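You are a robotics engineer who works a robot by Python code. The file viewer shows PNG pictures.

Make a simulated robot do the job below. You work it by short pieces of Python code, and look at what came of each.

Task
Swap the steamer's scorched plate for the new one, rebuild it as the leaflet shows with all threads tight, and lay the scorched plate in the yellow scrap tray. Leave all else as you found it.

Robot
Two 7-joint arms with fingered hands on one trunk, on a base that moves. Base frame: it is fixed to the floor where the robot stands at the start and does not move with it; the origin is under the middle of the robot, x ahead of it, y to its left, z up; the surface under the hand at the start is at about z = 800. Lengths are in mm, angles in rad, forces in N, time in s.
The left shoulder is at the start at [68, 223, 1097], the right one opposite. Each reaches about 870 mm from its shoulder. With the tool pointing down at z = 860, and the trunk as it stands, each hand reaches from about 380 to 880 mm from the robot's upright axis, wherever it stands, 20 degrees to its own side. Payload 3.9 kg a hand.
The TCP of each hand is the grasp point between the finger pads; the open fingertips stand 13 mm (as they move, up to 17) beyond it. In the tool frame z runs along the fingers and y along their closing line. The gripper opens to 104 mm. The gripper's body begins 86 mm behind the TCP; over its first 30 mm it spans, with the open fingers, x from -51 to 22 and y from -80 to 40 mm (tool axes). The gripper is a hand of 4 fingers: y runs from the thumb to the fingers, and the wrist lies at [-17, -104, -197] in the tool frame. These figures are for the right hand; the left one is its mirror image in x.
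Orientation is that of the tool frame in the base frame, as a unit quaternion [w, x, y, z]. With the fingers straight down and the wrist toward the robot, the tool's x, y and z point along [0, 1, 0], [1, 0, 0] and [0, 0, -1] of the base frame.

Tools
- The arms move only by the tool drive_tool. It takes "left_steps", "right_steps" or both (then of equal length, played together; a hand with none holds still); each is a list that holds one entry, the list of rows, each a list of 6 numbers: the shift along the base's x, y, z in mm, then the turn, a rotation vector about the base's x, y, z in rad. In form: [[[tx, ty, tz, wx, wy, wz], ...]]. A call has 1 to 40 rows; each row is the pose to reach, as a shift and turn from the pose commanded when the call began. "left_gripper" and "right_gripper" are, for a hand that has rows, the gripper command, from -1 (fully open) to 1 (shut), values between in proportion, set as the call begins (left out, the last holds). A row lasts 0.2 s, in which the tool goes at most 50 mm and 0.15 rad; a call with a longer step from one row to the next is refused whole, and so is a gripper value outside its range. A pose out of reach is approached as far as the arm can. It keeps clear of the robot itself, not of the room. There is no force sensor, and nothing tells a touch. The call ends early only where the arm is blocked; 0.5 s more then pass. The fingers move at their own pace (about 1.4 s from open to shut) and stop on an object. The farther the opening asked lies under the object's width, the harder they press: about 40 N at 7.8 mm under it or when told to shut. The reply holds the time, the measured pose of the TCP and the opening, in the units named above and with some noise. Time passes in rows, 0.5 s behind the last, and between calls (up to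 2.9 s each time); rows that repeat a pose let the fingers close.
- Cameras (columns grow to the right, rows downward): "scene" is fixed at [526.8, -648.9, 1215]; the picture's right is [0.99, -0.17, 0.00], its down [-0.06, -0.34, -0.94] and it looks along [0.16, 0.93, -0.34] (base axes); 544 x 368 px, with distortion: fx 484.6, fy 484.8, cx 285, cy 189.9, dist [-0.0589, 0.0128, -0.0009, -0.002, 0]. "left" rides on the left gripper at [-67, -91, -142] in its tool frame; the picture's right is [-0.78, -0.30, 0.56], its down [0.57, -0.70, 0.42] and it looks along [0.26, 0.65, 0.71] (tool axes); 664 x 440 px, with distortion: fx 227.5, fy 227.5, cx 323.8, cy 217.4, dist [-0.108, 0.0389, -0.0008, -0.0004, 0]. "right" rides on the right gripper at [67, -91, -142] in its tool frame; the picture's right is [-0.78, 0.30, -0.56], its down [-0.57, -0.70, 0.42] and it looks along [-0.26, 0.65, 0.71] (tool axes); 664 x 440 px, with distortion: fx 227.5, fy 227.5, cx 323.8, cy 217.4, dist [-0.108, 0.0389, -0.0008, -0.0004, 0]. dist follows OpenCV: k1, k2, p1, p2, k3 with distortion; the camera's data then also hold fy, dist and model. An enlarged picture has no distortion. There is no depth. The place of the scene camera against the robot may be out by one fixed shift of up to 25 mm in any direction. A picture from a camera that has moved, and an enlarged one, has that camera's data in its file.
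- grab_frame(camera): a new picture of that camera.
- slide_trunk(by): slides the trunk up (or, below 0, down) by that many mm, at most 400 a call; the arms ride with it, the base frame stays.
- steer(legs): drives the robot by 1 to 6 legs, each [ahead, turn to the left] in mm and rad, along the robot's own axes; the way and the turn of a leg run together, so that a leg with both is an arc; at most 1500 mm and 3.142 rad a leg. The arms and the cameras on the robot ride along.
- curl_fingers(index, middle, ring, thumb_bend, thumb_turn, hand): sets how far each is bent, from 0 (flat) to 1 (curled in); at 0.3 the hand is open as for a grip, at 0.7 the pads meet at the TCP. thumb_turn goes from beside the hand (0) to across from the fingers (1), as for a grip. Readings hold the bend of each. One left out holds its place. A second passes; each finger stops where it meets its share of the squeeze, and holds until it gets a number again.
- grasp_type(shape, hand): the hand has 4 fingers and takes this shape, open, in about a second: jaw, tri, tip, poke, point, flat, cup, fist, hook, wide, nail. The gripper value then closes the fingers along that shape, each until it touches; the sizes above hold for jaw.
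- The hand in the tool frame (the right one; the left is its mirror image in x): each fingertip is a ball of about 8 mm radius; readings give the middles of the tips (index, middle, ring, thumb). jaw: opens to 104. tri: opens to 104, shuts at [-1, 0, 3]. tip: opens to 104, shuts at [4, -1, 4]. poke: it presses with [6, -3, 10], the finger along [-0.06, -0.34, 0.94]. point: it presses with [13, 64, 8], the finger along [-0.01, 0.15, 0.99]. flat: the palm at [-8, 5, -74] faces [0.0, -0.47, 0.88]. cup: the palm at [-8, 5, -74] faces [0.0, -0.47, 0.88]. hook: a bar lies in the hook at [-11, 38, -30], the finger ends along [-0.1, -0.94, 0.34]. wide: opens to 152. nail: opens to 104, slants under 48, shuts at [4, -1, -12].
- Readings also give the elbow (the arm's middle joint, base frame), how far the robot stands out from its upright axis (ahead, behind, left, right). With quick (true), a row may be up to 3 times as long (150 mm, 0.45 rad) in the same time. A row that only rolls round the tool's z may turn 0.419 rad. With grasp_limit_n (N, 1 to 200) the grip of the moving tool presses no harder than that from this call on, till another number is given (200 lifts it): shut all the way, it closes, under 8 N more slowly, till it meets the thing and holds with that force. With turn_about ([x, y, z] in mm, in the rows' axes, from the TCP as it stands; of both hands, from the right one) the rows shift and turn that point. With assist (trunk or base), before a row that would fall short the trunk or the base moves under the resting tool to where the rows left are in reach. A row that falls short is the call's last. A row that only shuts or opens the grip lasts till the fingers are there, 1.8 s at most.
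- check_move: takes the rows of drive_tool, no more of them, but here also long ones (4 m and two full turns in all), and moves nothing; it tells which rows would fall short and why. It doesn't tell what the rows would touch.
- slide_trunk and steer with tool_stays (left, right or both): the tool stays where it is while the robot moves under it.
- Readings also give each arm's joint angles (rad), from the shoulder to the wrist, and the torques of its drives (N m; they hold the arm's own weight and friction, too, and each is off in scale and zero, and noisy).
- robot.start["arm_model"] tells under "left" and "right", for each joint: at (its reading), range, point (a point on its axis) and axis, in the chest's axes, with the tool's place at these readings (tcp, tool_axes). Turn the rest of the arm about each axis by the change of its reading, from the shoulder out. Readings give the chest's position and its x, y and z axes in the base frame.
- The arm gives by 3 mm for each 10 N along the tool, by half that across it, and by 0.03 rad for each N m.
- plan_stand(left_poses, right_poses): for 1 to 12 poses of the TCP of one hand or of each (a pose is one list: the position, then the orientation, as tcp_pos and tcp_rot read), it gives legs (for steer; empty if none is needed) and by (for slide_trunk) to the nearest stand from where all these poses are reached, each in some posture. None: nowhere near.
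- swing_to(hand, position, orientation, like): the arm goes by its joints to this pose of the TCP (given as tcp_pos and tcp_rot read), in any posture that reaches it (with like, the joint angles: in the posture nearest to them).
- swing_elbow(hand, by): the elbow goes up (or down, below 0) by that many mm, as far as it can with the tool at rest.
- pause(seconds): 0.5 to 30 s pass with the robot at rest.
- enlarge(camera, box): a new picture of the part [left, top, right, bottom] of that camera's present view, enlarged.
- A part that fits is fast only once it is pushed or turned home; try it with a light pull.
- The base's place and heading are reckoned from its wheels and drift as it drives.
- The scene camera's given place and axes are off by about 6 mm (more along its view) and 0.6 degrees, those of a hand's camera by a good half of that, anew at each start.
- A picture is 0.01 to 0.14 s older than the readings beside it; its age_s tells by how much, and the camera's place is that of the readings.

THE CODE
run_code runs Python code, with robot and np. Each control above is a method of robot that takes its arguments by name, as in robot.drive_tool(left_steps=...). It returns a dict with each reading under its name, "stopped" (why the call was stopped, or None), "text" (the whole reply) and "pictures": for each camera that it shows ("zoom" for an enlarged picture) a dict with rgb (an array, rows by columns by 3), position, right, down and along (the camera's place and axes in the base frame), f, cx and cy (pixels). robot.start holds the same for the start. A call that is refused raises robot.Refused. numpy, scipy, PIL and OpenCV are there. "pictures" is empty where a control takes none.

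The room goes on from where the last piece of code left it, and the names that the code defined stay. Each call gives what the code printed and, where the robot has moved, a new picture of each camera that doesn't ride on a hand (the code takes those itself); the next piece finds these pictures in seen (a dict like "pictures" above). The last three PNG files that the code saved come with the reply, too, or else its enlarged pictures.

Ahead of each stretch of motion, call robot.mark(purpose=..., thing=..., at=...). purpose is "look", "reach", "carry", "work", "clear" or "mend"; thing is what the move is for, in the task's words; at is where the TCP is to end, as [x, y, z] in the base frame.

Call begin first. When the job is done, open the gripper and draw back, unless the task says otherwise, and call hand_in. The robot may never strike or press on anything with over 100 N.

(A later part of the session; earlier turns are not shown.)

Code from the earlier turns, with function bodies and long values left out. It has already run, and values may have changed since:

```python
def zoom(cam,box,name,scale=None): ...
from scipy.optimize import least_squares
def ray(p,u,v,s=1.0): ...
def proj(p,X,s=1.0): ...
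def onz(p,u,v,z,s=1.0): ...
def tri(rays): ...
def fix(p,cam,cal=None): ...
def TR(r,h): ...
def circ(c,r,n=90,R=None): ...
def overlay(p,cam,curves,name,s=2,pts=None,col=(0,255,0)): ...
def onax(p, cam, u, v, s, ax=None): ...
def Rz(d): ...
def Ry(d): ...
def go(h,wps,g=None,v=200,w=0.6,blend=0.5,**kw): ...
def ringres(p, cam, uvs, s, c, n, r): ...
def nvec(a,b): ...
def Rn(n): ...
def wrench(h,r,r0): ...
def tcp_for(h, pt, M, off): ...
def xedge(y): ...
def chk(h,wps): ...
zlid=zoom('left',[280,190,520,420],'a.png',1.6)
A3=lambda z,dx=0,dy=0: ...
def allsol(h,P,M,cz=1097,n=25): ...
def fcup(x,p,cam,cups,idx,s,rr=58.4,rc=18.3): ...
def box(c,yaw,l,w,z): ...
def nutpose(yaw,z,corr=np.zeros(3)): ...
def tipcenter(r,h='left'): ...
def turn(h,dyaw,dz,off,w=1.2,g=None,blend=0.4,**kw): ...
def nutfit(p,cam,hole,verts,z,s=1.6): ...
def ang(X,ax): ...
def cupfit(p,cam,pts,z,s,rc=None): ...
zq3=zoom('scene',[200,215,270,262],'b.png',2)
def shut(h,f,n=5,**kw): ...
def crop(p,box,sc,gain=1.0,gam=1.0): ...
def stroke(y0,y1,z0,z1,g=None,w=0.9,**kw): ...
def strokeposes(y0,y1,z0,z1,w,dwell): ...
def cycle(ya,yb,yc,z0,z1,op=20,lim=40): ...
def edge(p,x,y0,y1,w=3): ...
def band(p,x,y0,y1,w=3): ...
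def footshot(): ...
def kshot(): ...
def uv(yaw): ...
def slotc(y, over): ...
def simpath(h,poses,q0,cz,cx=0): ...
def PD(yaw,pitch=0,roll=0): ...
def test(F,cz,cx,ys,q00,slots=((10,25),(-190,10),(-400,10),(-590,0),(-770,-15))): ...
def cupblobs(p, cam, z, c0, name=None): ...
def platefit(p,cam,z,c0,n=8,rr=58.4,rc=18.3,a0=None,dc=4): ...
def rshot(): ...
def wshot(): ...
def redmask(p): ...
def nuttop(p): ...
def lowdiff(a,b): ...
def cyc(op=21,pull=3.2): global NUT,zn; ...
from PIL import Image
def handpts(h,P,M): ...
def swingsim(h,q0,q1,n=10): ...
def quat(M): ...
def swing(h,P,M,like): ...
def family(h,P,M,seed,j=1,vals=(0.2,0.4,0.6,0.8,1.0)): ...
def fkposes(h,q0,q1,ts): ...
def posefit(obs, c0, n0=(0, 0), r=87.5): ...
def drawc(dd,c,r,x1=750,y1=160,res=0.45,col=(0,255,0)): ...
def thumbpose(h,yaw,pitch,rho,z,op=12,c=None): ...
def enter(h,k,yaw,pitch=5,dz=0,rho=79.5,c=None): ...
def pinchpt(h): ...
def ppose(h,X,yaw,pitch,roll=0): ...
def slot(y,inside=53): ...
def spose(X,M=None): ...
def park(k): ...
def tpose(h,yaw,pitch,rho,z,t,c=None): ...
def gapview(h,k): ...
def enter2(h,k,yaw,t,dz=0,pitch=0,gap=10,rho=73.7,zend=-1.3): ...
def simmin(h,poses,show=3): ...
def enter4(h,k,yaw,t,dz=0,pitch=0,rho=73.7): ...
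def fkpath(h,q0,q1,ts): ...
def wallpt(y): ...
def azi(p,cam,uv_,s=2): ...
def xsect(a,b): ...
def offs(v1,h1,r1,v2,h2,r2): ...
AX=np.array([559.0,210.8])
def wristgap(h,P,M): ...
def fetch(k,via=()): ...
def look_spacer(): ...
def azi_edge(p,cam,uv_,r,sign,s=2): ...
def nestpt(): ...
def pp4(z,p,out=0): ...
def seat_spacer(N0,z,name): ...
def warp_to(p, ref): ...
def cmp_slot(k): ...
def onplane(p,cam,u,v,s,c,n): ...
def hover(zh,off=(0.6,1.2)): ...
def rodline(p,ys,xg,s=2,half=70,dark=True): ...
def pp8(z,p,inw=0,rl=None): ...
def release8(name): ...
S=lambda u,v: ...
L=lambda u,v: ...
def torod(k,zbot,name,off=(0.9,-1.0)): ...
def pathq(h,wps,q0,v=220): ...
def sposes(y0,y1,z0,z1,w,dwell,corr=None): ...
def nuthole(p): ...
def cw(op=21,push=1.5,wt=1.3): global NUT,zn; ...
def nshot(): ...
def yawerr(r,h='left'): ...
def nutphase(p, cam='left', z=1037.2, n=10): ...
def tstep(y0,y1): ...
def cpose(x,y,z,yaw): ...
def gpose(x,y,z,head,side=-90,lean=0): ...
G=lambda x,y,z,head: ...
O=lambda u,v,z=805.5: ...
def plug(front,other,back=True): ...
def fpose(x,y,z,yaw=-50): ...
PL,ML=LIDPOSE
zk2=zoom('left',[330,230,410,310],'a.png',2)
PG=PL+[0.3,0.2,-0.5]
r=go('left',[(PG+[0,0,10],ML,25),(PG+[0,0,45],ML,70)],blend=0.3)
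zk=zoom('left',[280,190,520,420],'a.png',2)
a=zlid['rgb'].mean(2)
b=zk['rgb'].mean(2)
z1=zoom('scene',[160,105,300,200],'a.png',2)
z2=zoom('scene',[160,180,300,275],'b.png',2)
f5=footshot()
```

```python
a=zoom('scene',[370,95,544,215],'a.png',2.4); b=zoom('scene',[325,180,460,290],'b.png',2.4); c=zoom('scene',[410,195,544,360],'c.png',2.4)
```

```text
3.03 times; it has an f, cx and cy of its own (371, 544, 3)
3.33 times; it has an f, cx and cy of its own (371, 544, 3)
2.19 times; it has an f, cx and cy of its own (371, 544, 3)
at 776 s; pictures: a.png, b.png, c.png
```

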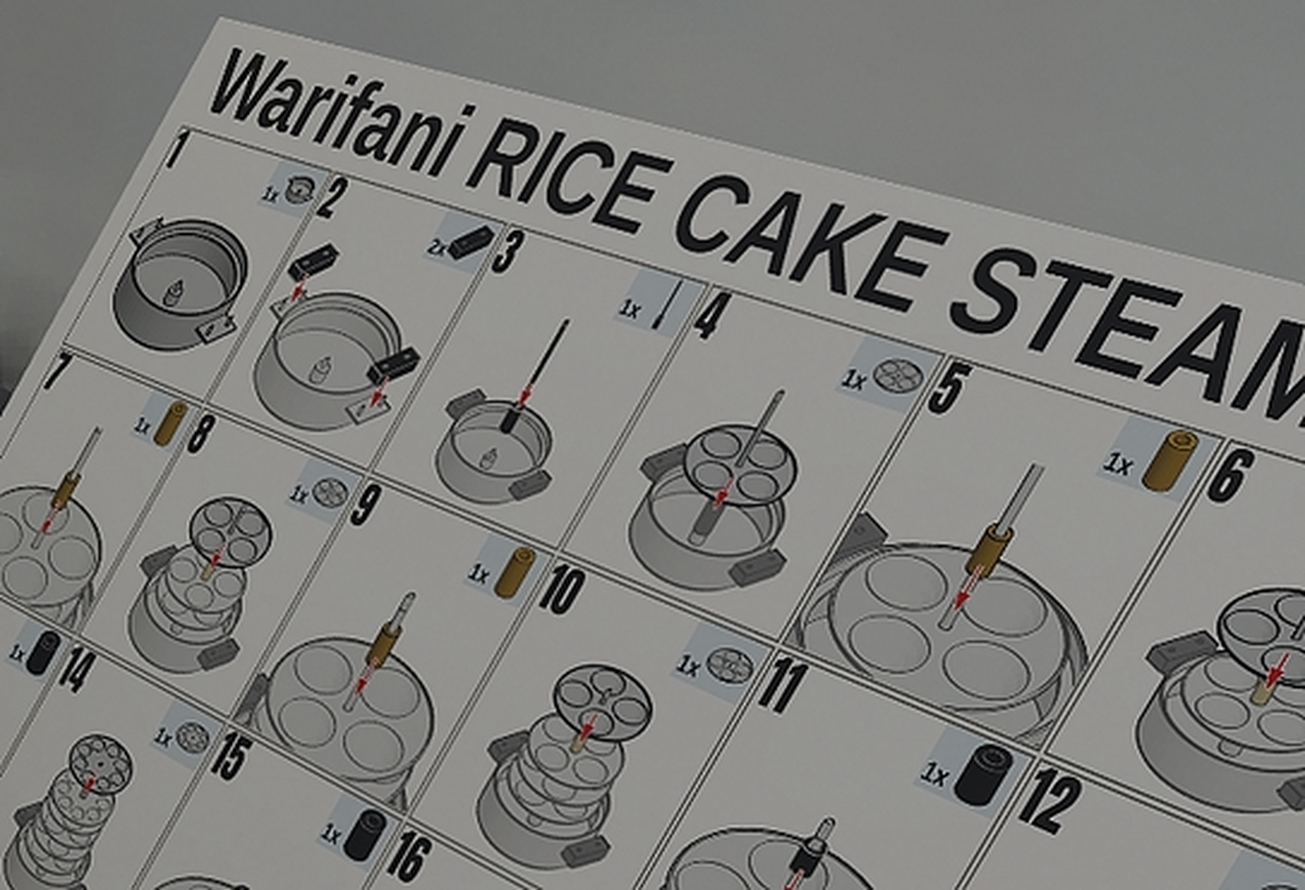

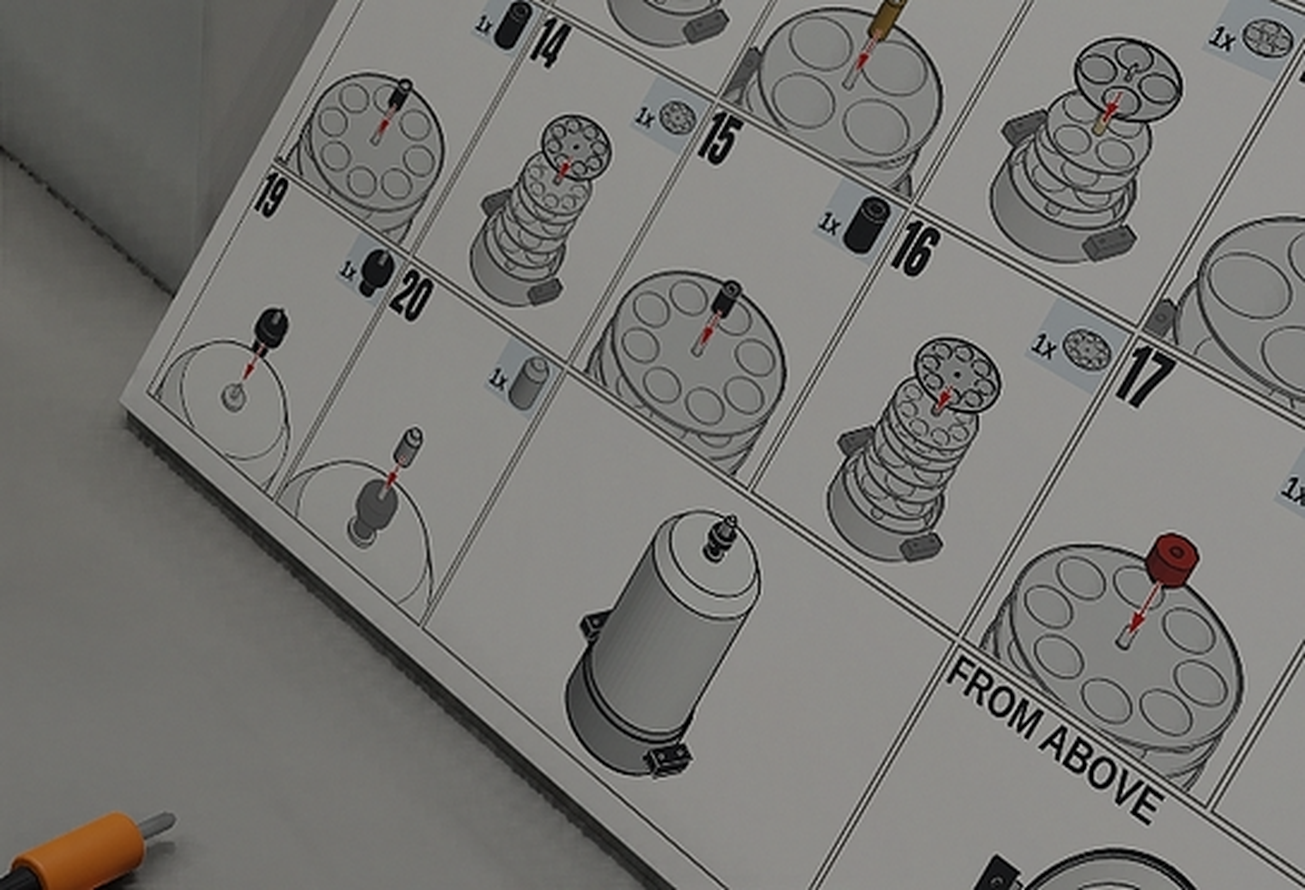

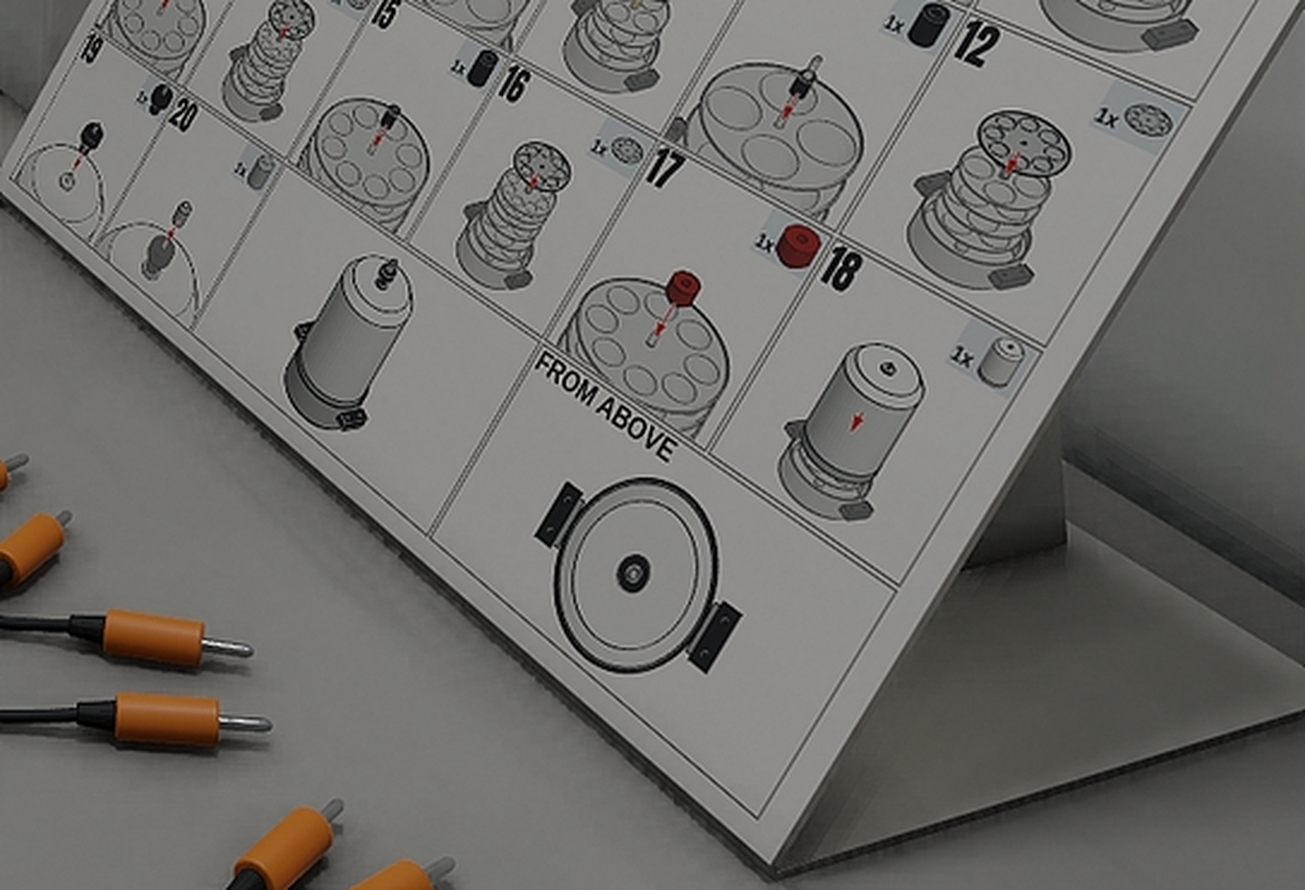

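```python
MU=Rz(-50)@ML; HEAD=np.array([0.8,3.5,0])
PT_=A3(1305,0.6,0.4)-MU@HEAD; print(PT_)
w=[(np.array([425,785,1150.]),ML),(np.array([500,480,1292.]),Rz(23)@MU),(np.array([533,350,1315.]),Rz(12)@MU),(PT_+[0,0,6],MU,130),(PT_,MU,40)]
assert chk('left',w+[(PT_-[0,0,100],MU),(PT_-[0,0,208],MU)])
r=go('left',w,v=180,blend=0.8); print(r['left_fingertips'])
zq=zoom('scene',[150,0,310,150],'b.png',2); zk=zoom('left',[280,190,540,430],'a.png',2)
```

```text
[ 556.1   210.4  1305.01]
every row is in reach
left P [ 555.6  212.1 1304.3] err [-0.5  1.7 -0.7] [-0.1  0.1  0.3] open 26.2 q [1.81, 1.23, -0.82, 1.63, 1.54, -1.83, 0.83] elbow [268.5, 406.7, 1254.4]
t 782.1 chest [0.9, 0.6, 1102.9] stopped None
[[-9.3, 24.2, 3.6], [11.0, 22.2, 4.3], [30.0, -4.2, -63.7], [0.3, -25.6, 3.3]]
2.44 times; it has an f, cx and cy of its own (371, 544, 3)
1.70 times; it has an f, cx and cy of its own (441, 664, 3)
at 782 s; pictures: scene, b.png, a.png
```

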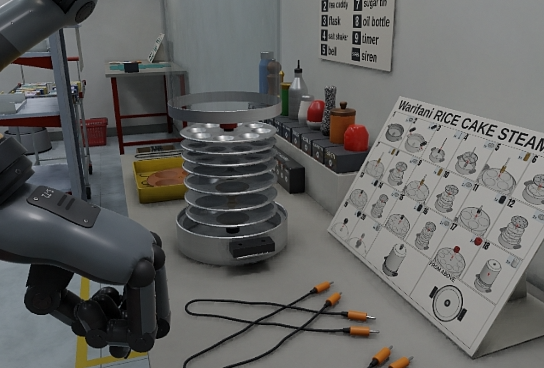

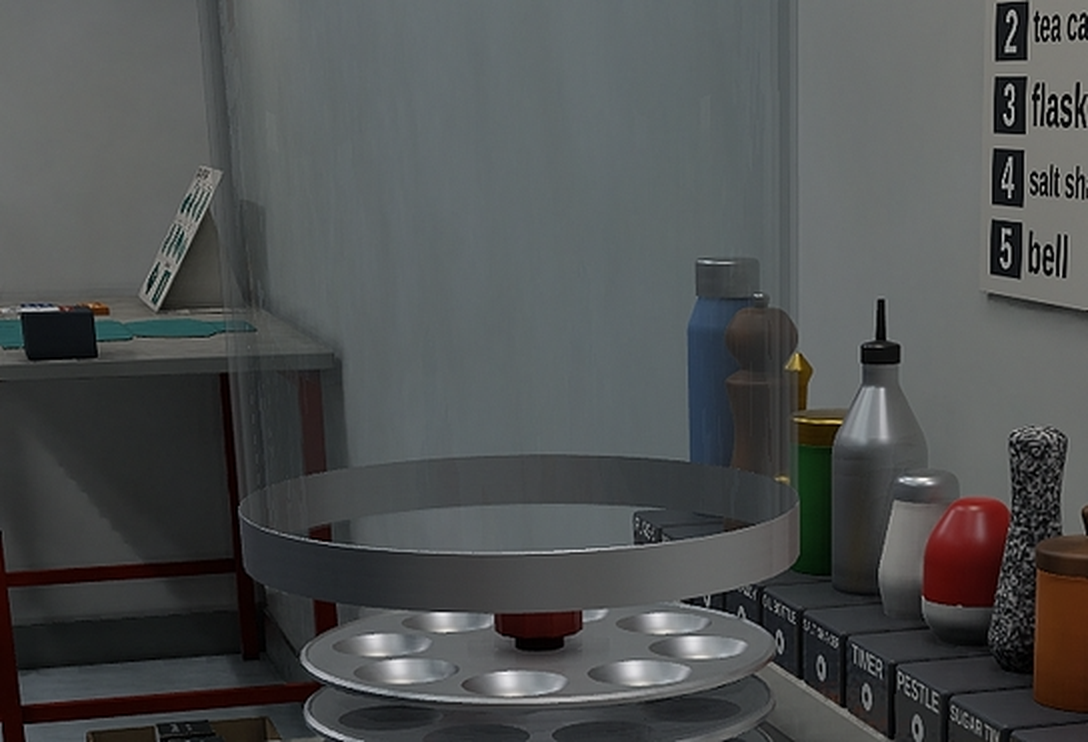

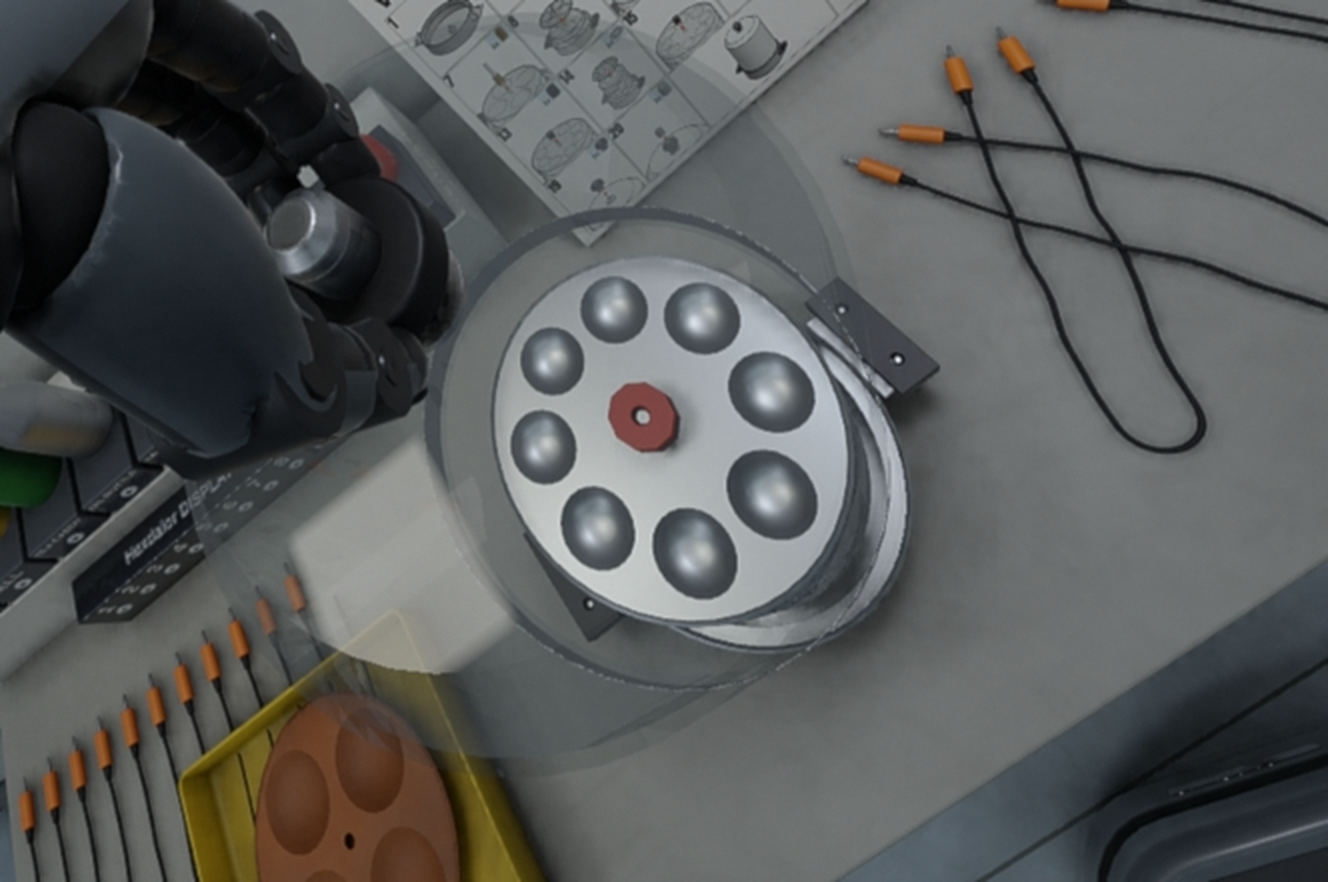

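```python
top=[(239,508),(260,525),(320,541),(400,550),(500,553),(600,549),(700,536),(770,517),(799,498),(750,473),(650,459),(550,455),(450,458),(350,471),(280,487)]
bot=[(243,562),(270,585),(350,603),(450,612),(550,612),(650,604),(750,586),(798,553)]
def ringedge(p,cam,c,n,r,s,search=6):
    pass
topL=[(425,410),(450,310),(520,240),(600,210),(680,215),(760,250),(905,440),(910,520),(800,662),(700,690),(600,672),(520,620),(450,520)]
def lidfit(zq,top,bot,zk,topL,wh,W0):
    def f(x):
        W=x[:3]; n=nvec(x[3],x[4])
        out=[ringres(zk,'left',np.array(topL,float),2,W-n*203.5,n,100.8)/1.5,(proj(fix(zk,'left'),W+n*52.8,2)[0]-wh)/3]
        if top: out.append(ringres(zq,'scene',np.array(top,float),2,W-n*203.5,n,100.8)/1.5)
        if bot: out.append(ringres(zq,'scene',np.array(bot,float),2,W-n*223.3,n,100.8)/1.5)
        return np.concatenate(out)
    s=least_squares(f,[*W0,0,0],x_scale=[1,1,1,.01,.01],loss='soft_l1'); W=s.x[:3]; n=nvec(*s.x[3:5]); print('washer',W,'tilt',np.degrees(s.x[3:5]),'bottom',W-223.3*n,'rms',np.sqrt(np.mean(s.fun**2)).round(2)); return W,n
W,n=lidfit(zq,top,bot,zk,topL,np.array([290,224.]),[559,211,1276])
print('nut',onz(fix(zk,'left'),643,416,1036.9,2), platefit(zk,'left',1018.4,AX+[1,1]))
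Rl=Rn(n)
overlay(zk,'left',[circ(W+n*h,100.8,n=200,R=Rl) for h in (-203.5,-223.3)],'a.png',2)
overlay(zq,'scene',[circ(W+n*h,100.8,n=200,R=Rl) for h in (-203.5,-223.3)]+[circ(A3(1018.6,0.7,0),87,200)],'b.png',2)
```

```text
washer [ 557.86  211.72 1274.92] tilt [ 0.08 -0.14] bottom [ 557.55  212.27 1051.62] rms 3.34
nut [ 560.66  213.15 1036.9 ] (array([562. , 214.4,  33. ]), np.float64(6.0))
at 782 s; pictures: a.png, b.png
```

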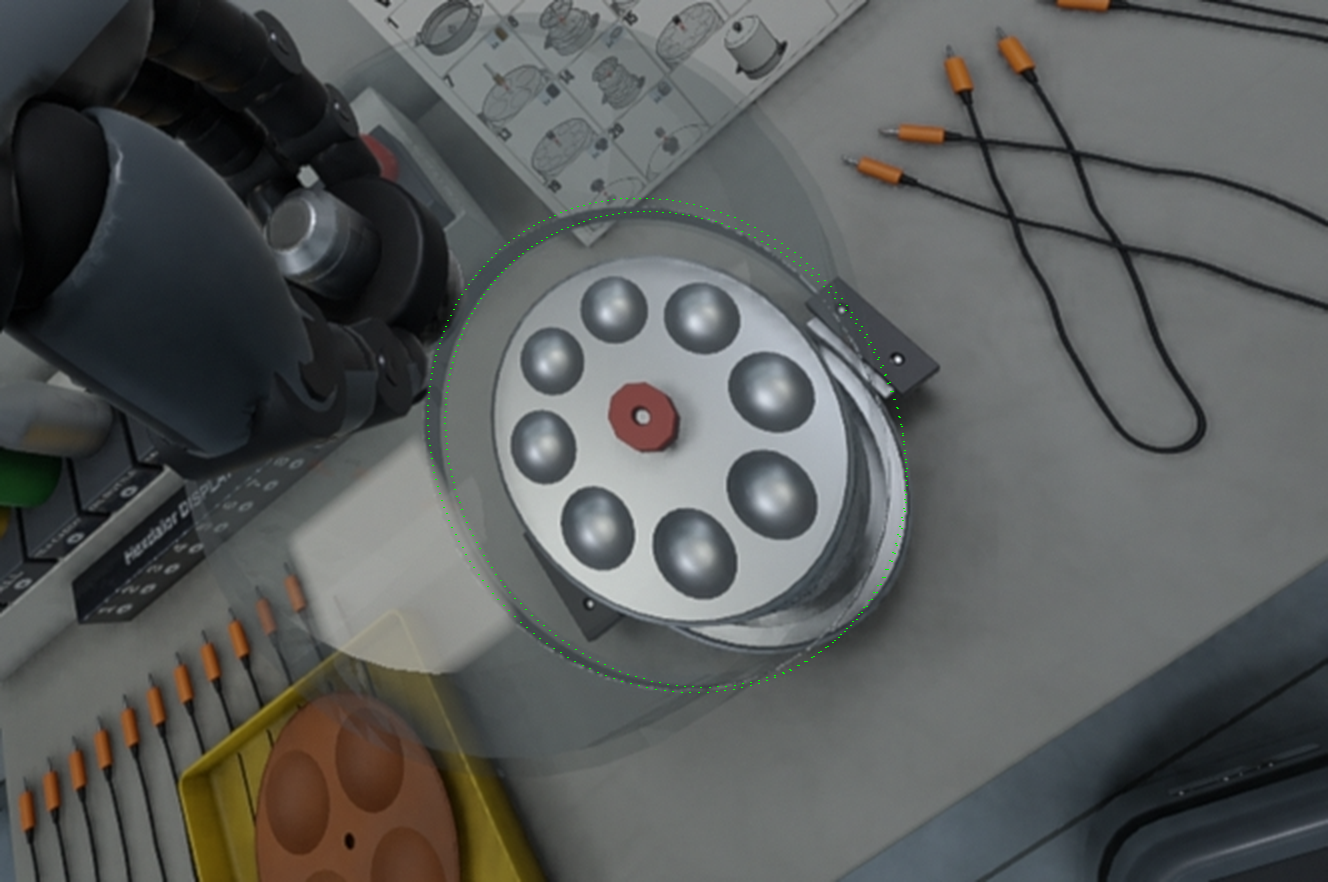

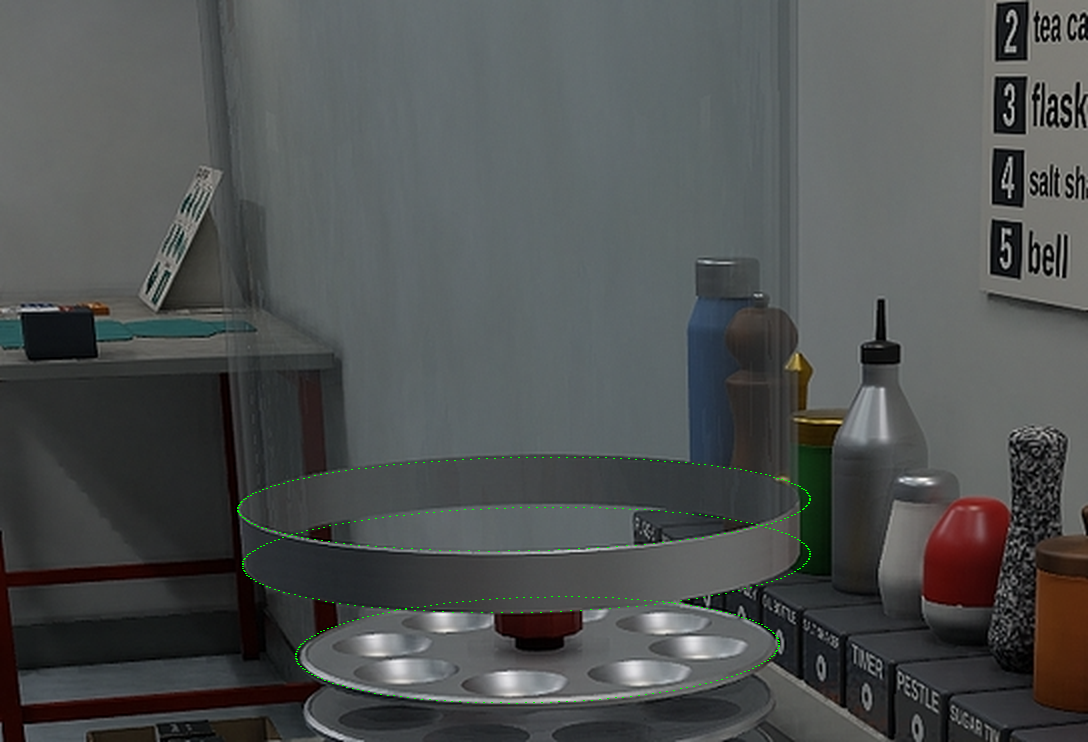

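```python
def lidL(zk,pts,z):
    s=least_squares(lambda x:ringres(zk,'left',np.array(pts,float),2,np.array([x[0],x[1],z]),np.array([0,0,1.]),x[2]),[559,211,100],loss='soft_l1'); return s.x.round(2),np.sqrt(np.mean(s.fun**2)).round(2)
print('ring top',lidL(zk,topL,1071.4))
plate=[(494,420),(510,345),(560,285),(650,257),(740,280),(810,350),(848,460),(835,555),(780,610),(705,624),(600,590),(525,520)]
print('plate',lidL(zk,plate,1019))
print('scene ring',onax(zq,'scene',519.5,503,2),onax(zq,'scene',520.5,558,2),'plate',onax(zq,'scene',537.5,654,2))
print('whistle',onz(fix(zk,'left'),290,224,1274.9+52.8,2))
print('glass edges',onax(zq,'scene',197,0,2),onax(zq,'scene',796,0,2),onax(zq,'scene',239,490,2),onax(zq,'scene',798,490,2))
```

```text
ring top (array([556.2 , 213.27,  98.89]), np.float64(6.14))
plate (array([560.71, 213.49,  84.08]), np.float64(4.14))
scene ring [  -4.33 1070.21] [  -4.81 1050.52] plate [  -0.14 1015.27]
whistle [ 557.99  211.8  1327.7 ]
glass edges [-102.4  1236.71] [  95.44 1237.37] [-101.84 1076.71] [  95.6  1072.88]
at 782 s; pictures: none, as the robot has not moved
```

```python
MU2=Ry(-0.45)@MU; P2=PT_+[2.7,0.6,0]
w=[(P2+[0,0,-14],MU2,40),(np.array([P2[0],P2[1],1150.]),MU2,110),(np.array([P2[0],P2[1],1120.]),MU2,60)]
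r=go('left',w,blend=0.4); print(r['left_fingertips'])
zq=zoom('scene',[160,180,300,275],'b.png',2); zw=zoom('scene',[160,30,300,140],'c.png',2); zk=zoom('left',[340,210,520,400],'a.png',2)
```

```text
left P [ 557.2  211.1 1119.2] err [-1.6  0.1 -0.8] [-0.1  0.   0.3] open 26.0 q [1.38, 1.48, -0.85, 2.13, 1.44, -1.45, 1.02] elbow [220.8, 471.0, 1188.0]
t 785.0 chest [1.0, 0.4, 1103.1] stopped None
[[-9.3, 24.2, 3.6], [11.0, 22.2, 4.3], [30.0, -4.2, -63.7], [-0.1, -25.2, 3.2]]
3.87 times; it has an f, cx and cy of its own (371, 544, 3)
3.34 times; it has an f, cx and cy of its own (371, 544, 3)
2.14 times; it has an f, cx and cy of its own (441, 664, 3)
at 785 s; pictures: scene, b.png, c.png, a.png
```

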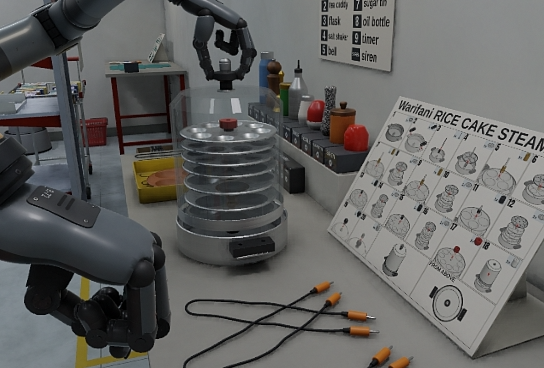

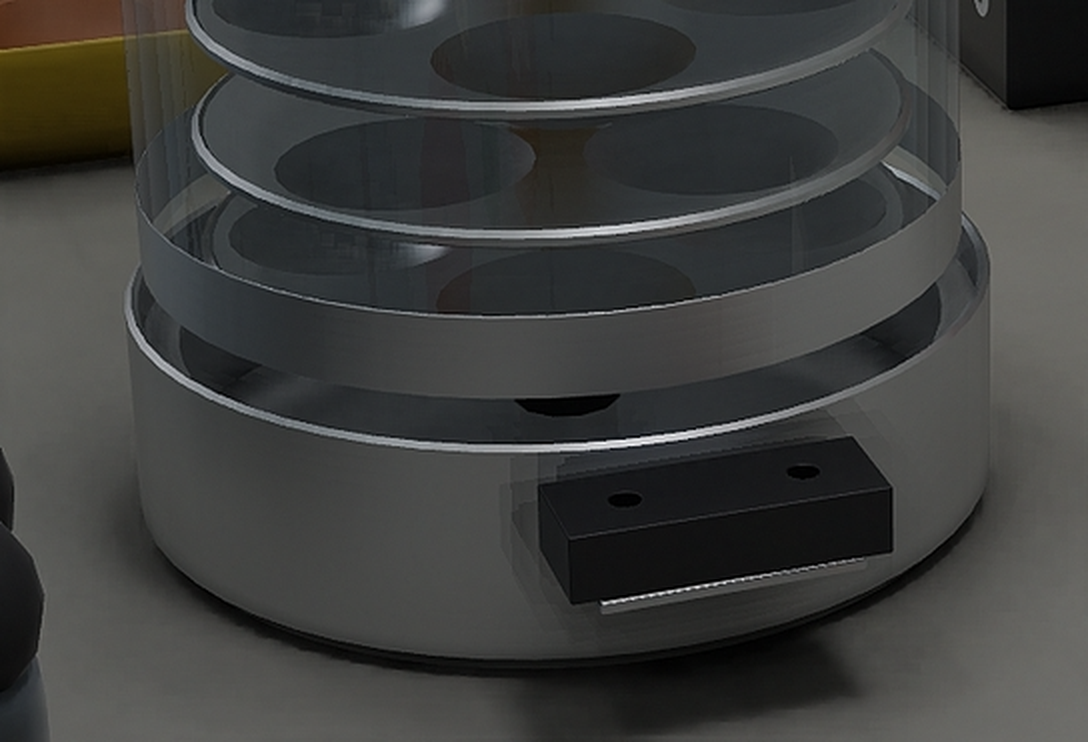

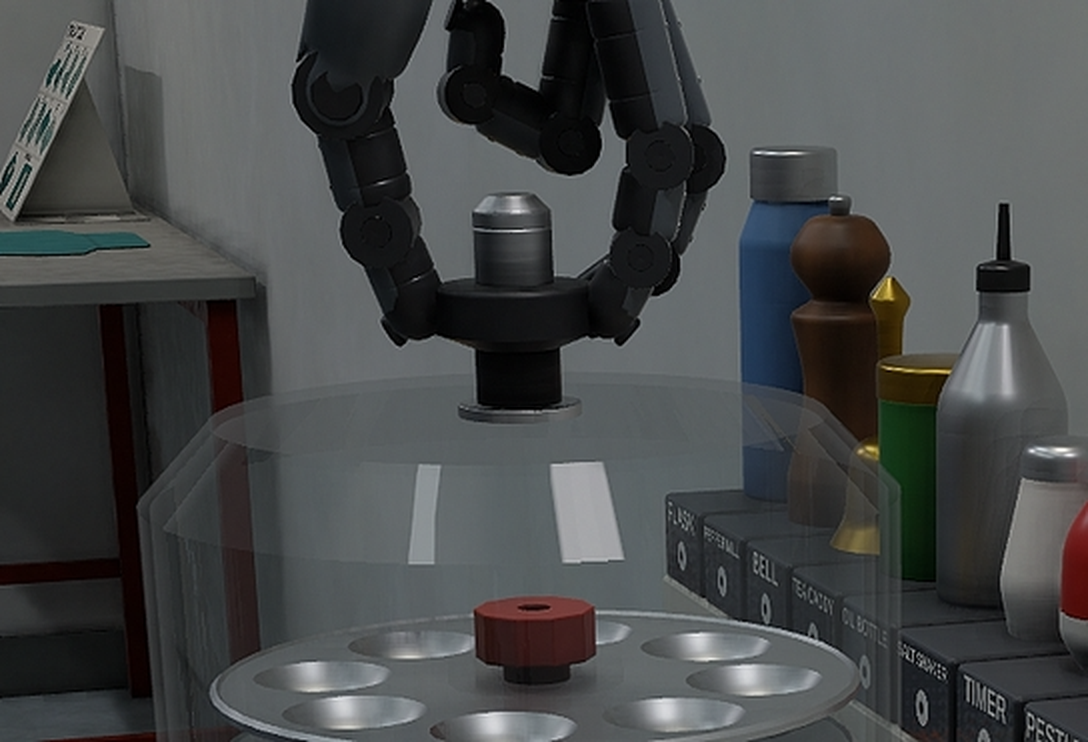

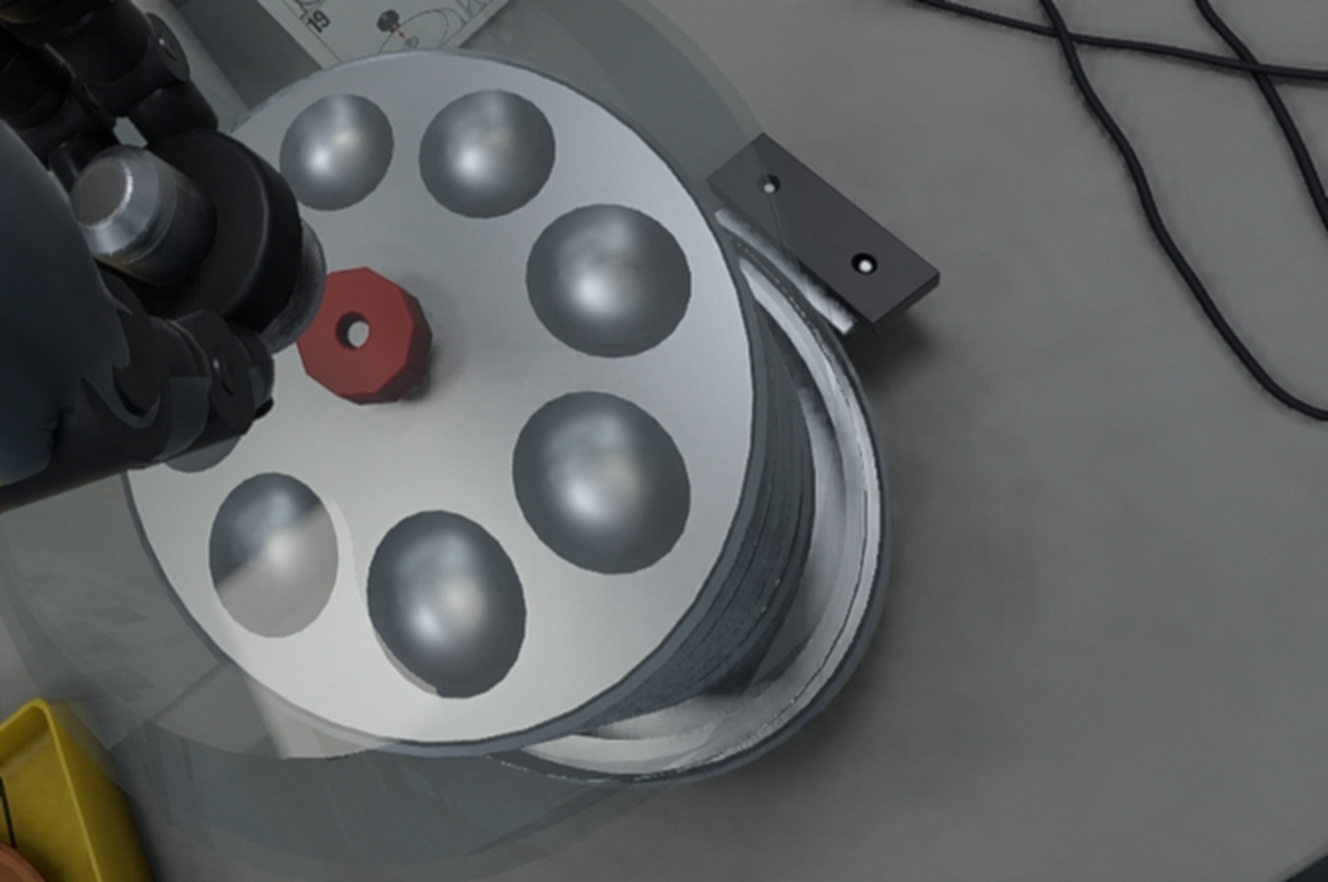

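```python
def ringfit(p,cam,pts,z,r,s=2):
    o=least_squares(lambda x:ringres(p,cam,np.array(pts,float),s,np.array([x[0],x[1],z]),np.array([0,0,1.]),r),[559,211],loss='soft_l1'); return o.x.round(2),np.sqrt(np.mean(o.fun**2)).round(2)
rimS=[(124,300),(150,360),(200,398),(300,433),(400,448),(500,452),(600,447),(700,432),(800,405),(900,367),(970,315),(991,265)]
botS=[(143,275),(170,315),(230,352),(300,376),(400,393),(500,399),(600,394),(700,379),(800,351),(900,305),(950,258)]
print('pot',ringfit(zq,'scene',rimS,856,105.5),'lid',ringfit(zq,'scene',botS,1119.2-252.7,100.3))
potL=[(850,345),(880,440),(890,520),(880,610),(830,700),(760,755),(680,783),(620,786)]
lidLp=[(790,305),(835,380),(860,450),(866,520),(850,615),(800,690),(720,755),(640,778),(560,775)]
print('potL',ringfit(zk,'left',potL,856,105.5),'lidL',ringfit(zk,'left',lidLp,1119.2-233,99.5))
print('whistle',onz(fix(zk,'left'),101,190,1119.2+23.4,2),'nut',onz(fix(zk,'left'),352,331,1036.9,2))
```

```text
pot (array([559.37, 213.56]), np.float64(3.1)) lid (array([558.26, 214.19]), np.float64(3.21))
potL (array([561.84, 211.6 ]), np.float64(2.5)) lidL (array([560.24, 213.51]), np.float64(3.1))
whistle [ 558.59  210.51 1142.6 ] nut [ 560.1   211.87 1036.9 ]
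at 785 s; pictures: none, as the robot has not moved
```

```python
p=zoom('scene',[130,20,330,290],'a.png')
p=zoom('scene',[160,180,300,275],'b.png')
r=robot.grab_frame(camera='left'); Image.fromarray(r['pictures']['left']['rgb']).resize((1328,880),Image.LANCZOS).save('c.png')
```

```text
1.36 times; it has an f, cx and cy of its own (371, 544, 3)
3.87 times; it has an f, cx and cy of its own (371, 544, 3)
at 785 s; pictures: a.png, b.png, c.png
```

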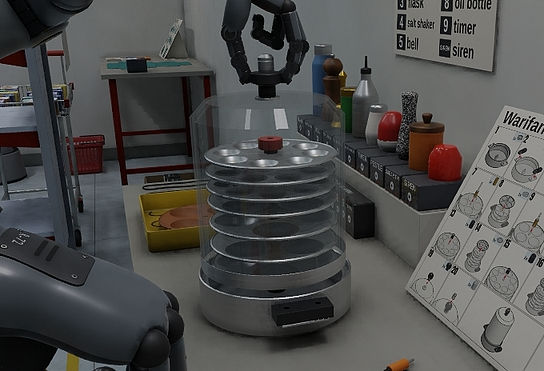

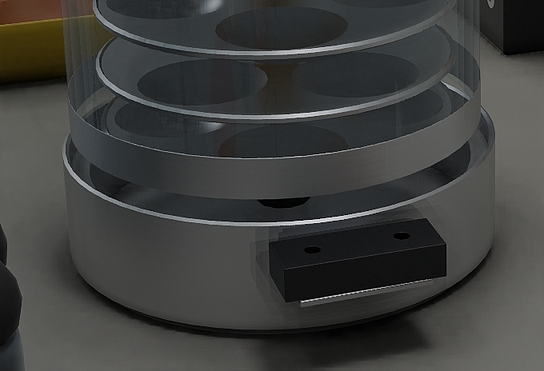

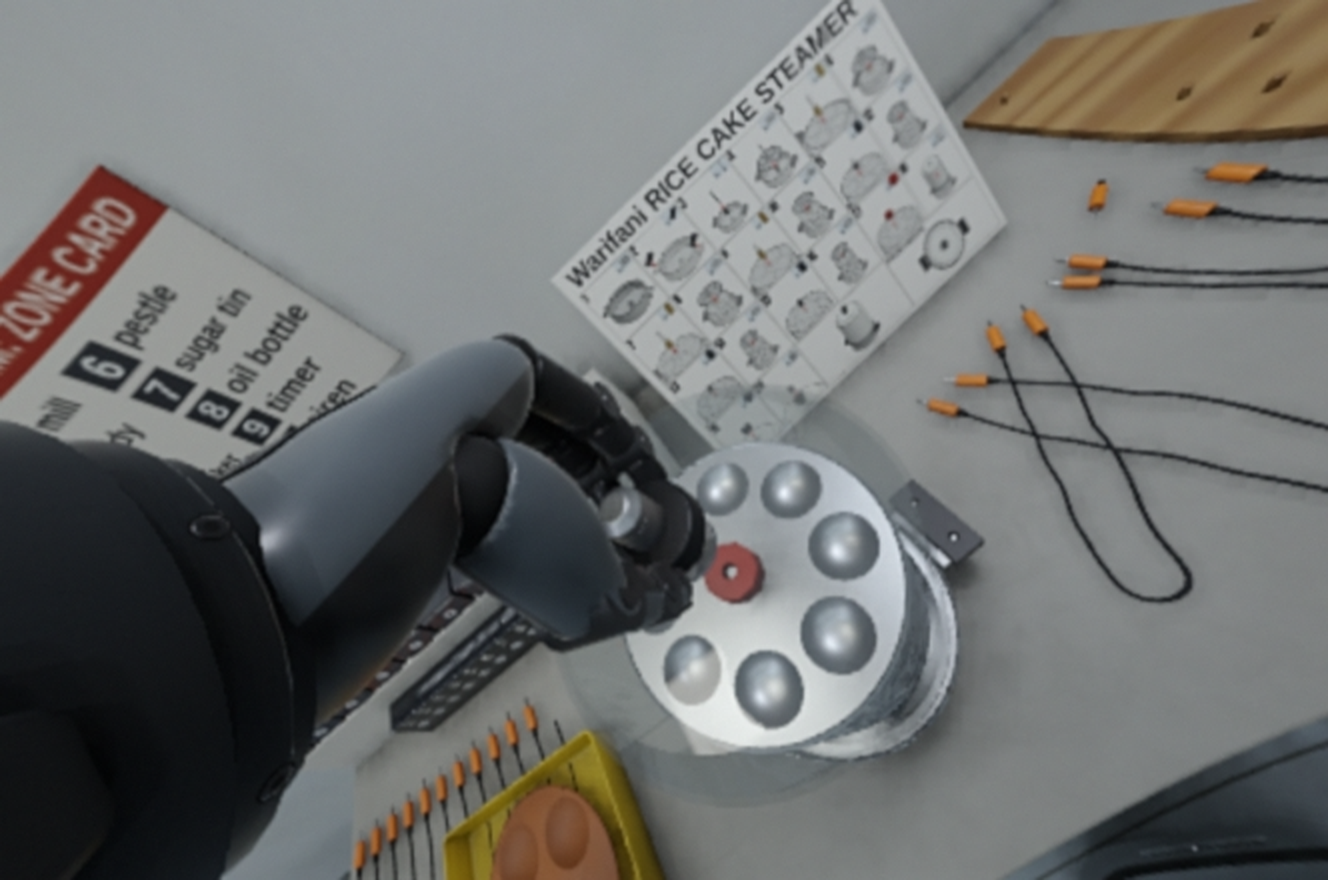

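```python
P3=np.array([560.5,210.7,1096.5])
robot.mark(purpose='carry',thing='steamer lid',at=P3.tolist())
r=go('left',[(np.array([560.5,210.7,1113.]),MU2,25),(np.array([560.5,210.7,1100.]),MU2,20)],v=25,blend=0.3)
print(r['left_joint torques'])
p=zoom('scene',[130,20,330,290],'a.png')
p=zoom('scene',[160,180,300,275],'b.png')
p=zoom('scene',[160,30,300,140],'c.png')
```

```text
left P [ 560.9  210.4 1099.8] err [ 0.4 -0.3 -0.2] [-0.1  0.   0.3] open 26.0 q [1.34, 1.48, -0.86, 2.15, 1.4, -1.41, 1.03] elbow [221.2, 468.6, 1186.7]
t 786.6 chest [1.1, 0.5, 1103.1] stopped None
[13.38, 6.42, 7.61, -2.41, -2.57, 0.49, 0.01]
1.36 times; it has an f, cx and cy of its own (371, 544, 3)
3.87 times; it has an f, cx and cy of its own (371, 544, 3)
3.34 times; it has an f, cx and cy of its own (371, 544, 3)
at 787 s; pictures: scene, a.png, b.png, c.png
```

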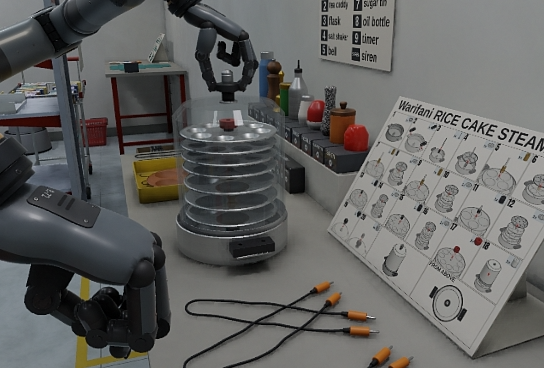

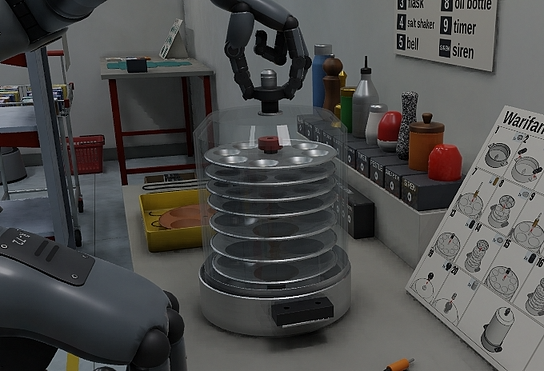

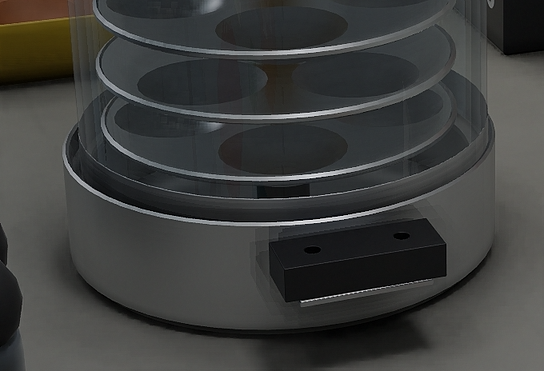

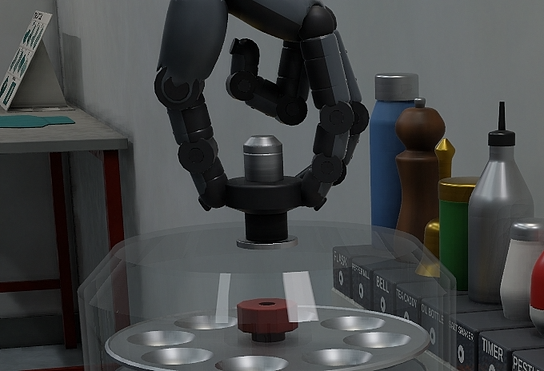

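```python
r=go('left',[(np.array([559.6,210.8,1095.8]),MU2,12)],v=12,blend=0.3)
print(r['left_joint torques'], r['left_fingertips'])
pa=zoom('scene',[130,20,330,290],'a.png')
pb=zoom('scene',[160,180,300,275],'b.png')
pc=zoom('scene',[160,30,300,140],'c.png')
```

```text
left P [ 560.2  210.3 1097.8] err [ 0.6 -0.5  2. ] [-0.1  0.   0.3] open 26.1 q [1.34, 1.49, -0.86, 2.16, 1.4, -1.41, 1.04] elbow [217.3, 469.7, 1185.7]
t 787.5 chest [0.8, 0.1, 1103.2] stopped None
[11.64, 5.57, 6.44, -1.75, -1.83, 0.23, 0.01] [[-9.3, 24.2, 3.6], [11.0, 22.2, 4.3], [30.0, -4.2, -63.7], [-0.1, -25.2, 3.2]]
1.36 times; it has an f, cx and cy of its own (371, 544, 3)
3.87 times; it has an f, cx and cy of its own (371, 544, 3)
3.34 times; it has an f, cx and cy of its own (371, 544, 3)
at 788 s; pictures: scene, a.png, b.png, c.png
```

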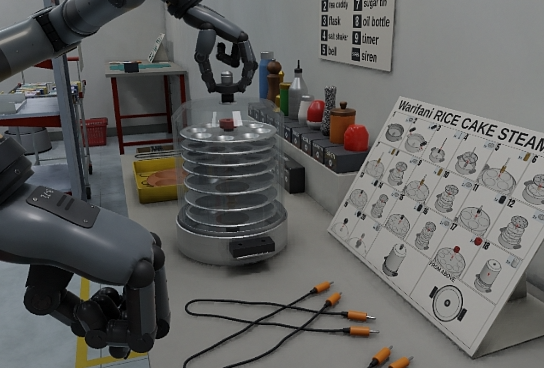

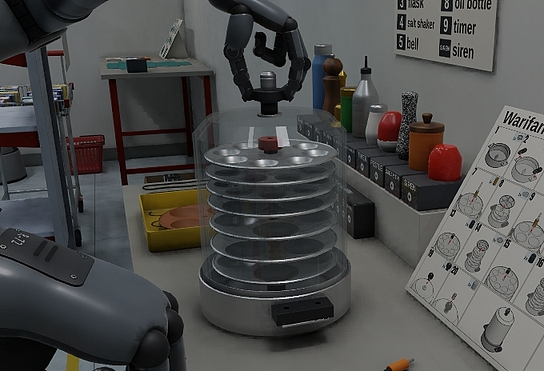

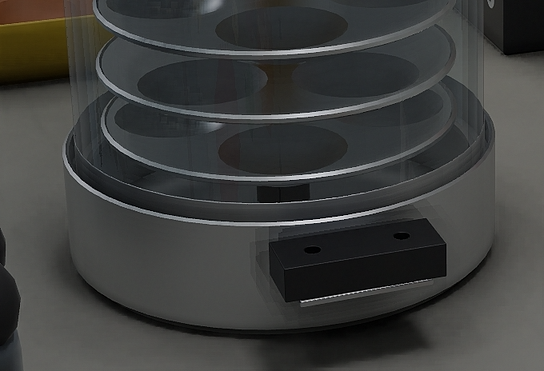

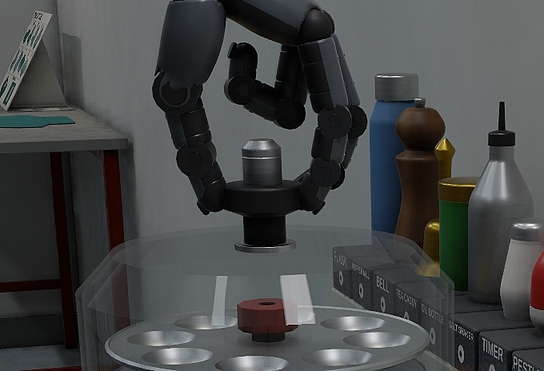

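```python
import os,glob,time
fs=sorted(glob.glob('*.png'),key=os.path.getmtime); print(len(fs), fs[:60])
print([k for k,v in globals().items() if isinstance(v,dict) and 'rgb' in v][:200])
p1=zoom('scene',[325,190,425,290],'a.png',2)
p2=zoom('scene',[385,210,535,330],'b.png',2)
```

```text
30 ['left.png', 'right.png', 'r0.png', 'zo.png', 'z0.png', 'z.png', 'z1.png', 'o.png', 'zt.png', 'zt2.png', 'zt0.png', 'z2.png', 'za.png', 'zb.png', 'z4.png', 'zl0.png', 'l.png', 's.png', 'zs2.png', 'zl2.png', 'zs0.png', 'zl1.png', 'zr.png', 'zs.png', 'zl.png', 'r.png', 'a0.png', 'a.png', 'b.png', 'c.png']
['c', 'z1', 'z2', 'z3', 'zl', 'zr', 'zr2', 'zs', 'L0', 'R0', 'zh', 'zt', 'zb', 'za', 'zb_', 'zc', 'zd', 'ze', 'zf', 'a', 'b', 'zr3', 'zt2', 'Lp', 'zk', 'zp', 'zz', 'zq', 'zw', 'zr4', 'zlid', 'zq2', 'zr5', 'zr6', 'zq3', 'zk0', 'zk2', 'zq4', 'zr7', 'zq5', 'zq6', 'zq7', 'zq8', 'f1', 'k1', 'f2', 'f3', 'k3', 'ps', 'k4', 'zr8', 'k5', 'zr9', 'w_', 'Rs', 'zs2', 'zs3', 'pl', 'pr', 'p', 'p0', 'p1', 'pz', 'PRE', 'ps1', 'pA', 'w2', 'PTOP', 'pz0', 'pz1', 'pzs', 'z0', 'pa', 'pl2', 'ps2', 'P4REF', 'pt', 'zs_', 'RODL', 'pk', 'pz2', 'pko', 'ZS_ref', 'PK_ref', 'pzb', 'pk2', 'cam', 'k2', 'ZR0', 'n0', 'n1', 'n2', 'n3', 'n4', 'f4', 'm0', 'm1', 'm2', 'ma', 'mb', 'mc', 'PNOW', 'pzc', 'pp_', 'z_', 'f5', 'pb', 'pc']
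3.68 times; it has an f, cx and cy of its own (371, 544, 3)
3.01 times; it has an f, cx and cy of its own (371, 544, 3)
at 788 s; pictures: a.png, b.png
```

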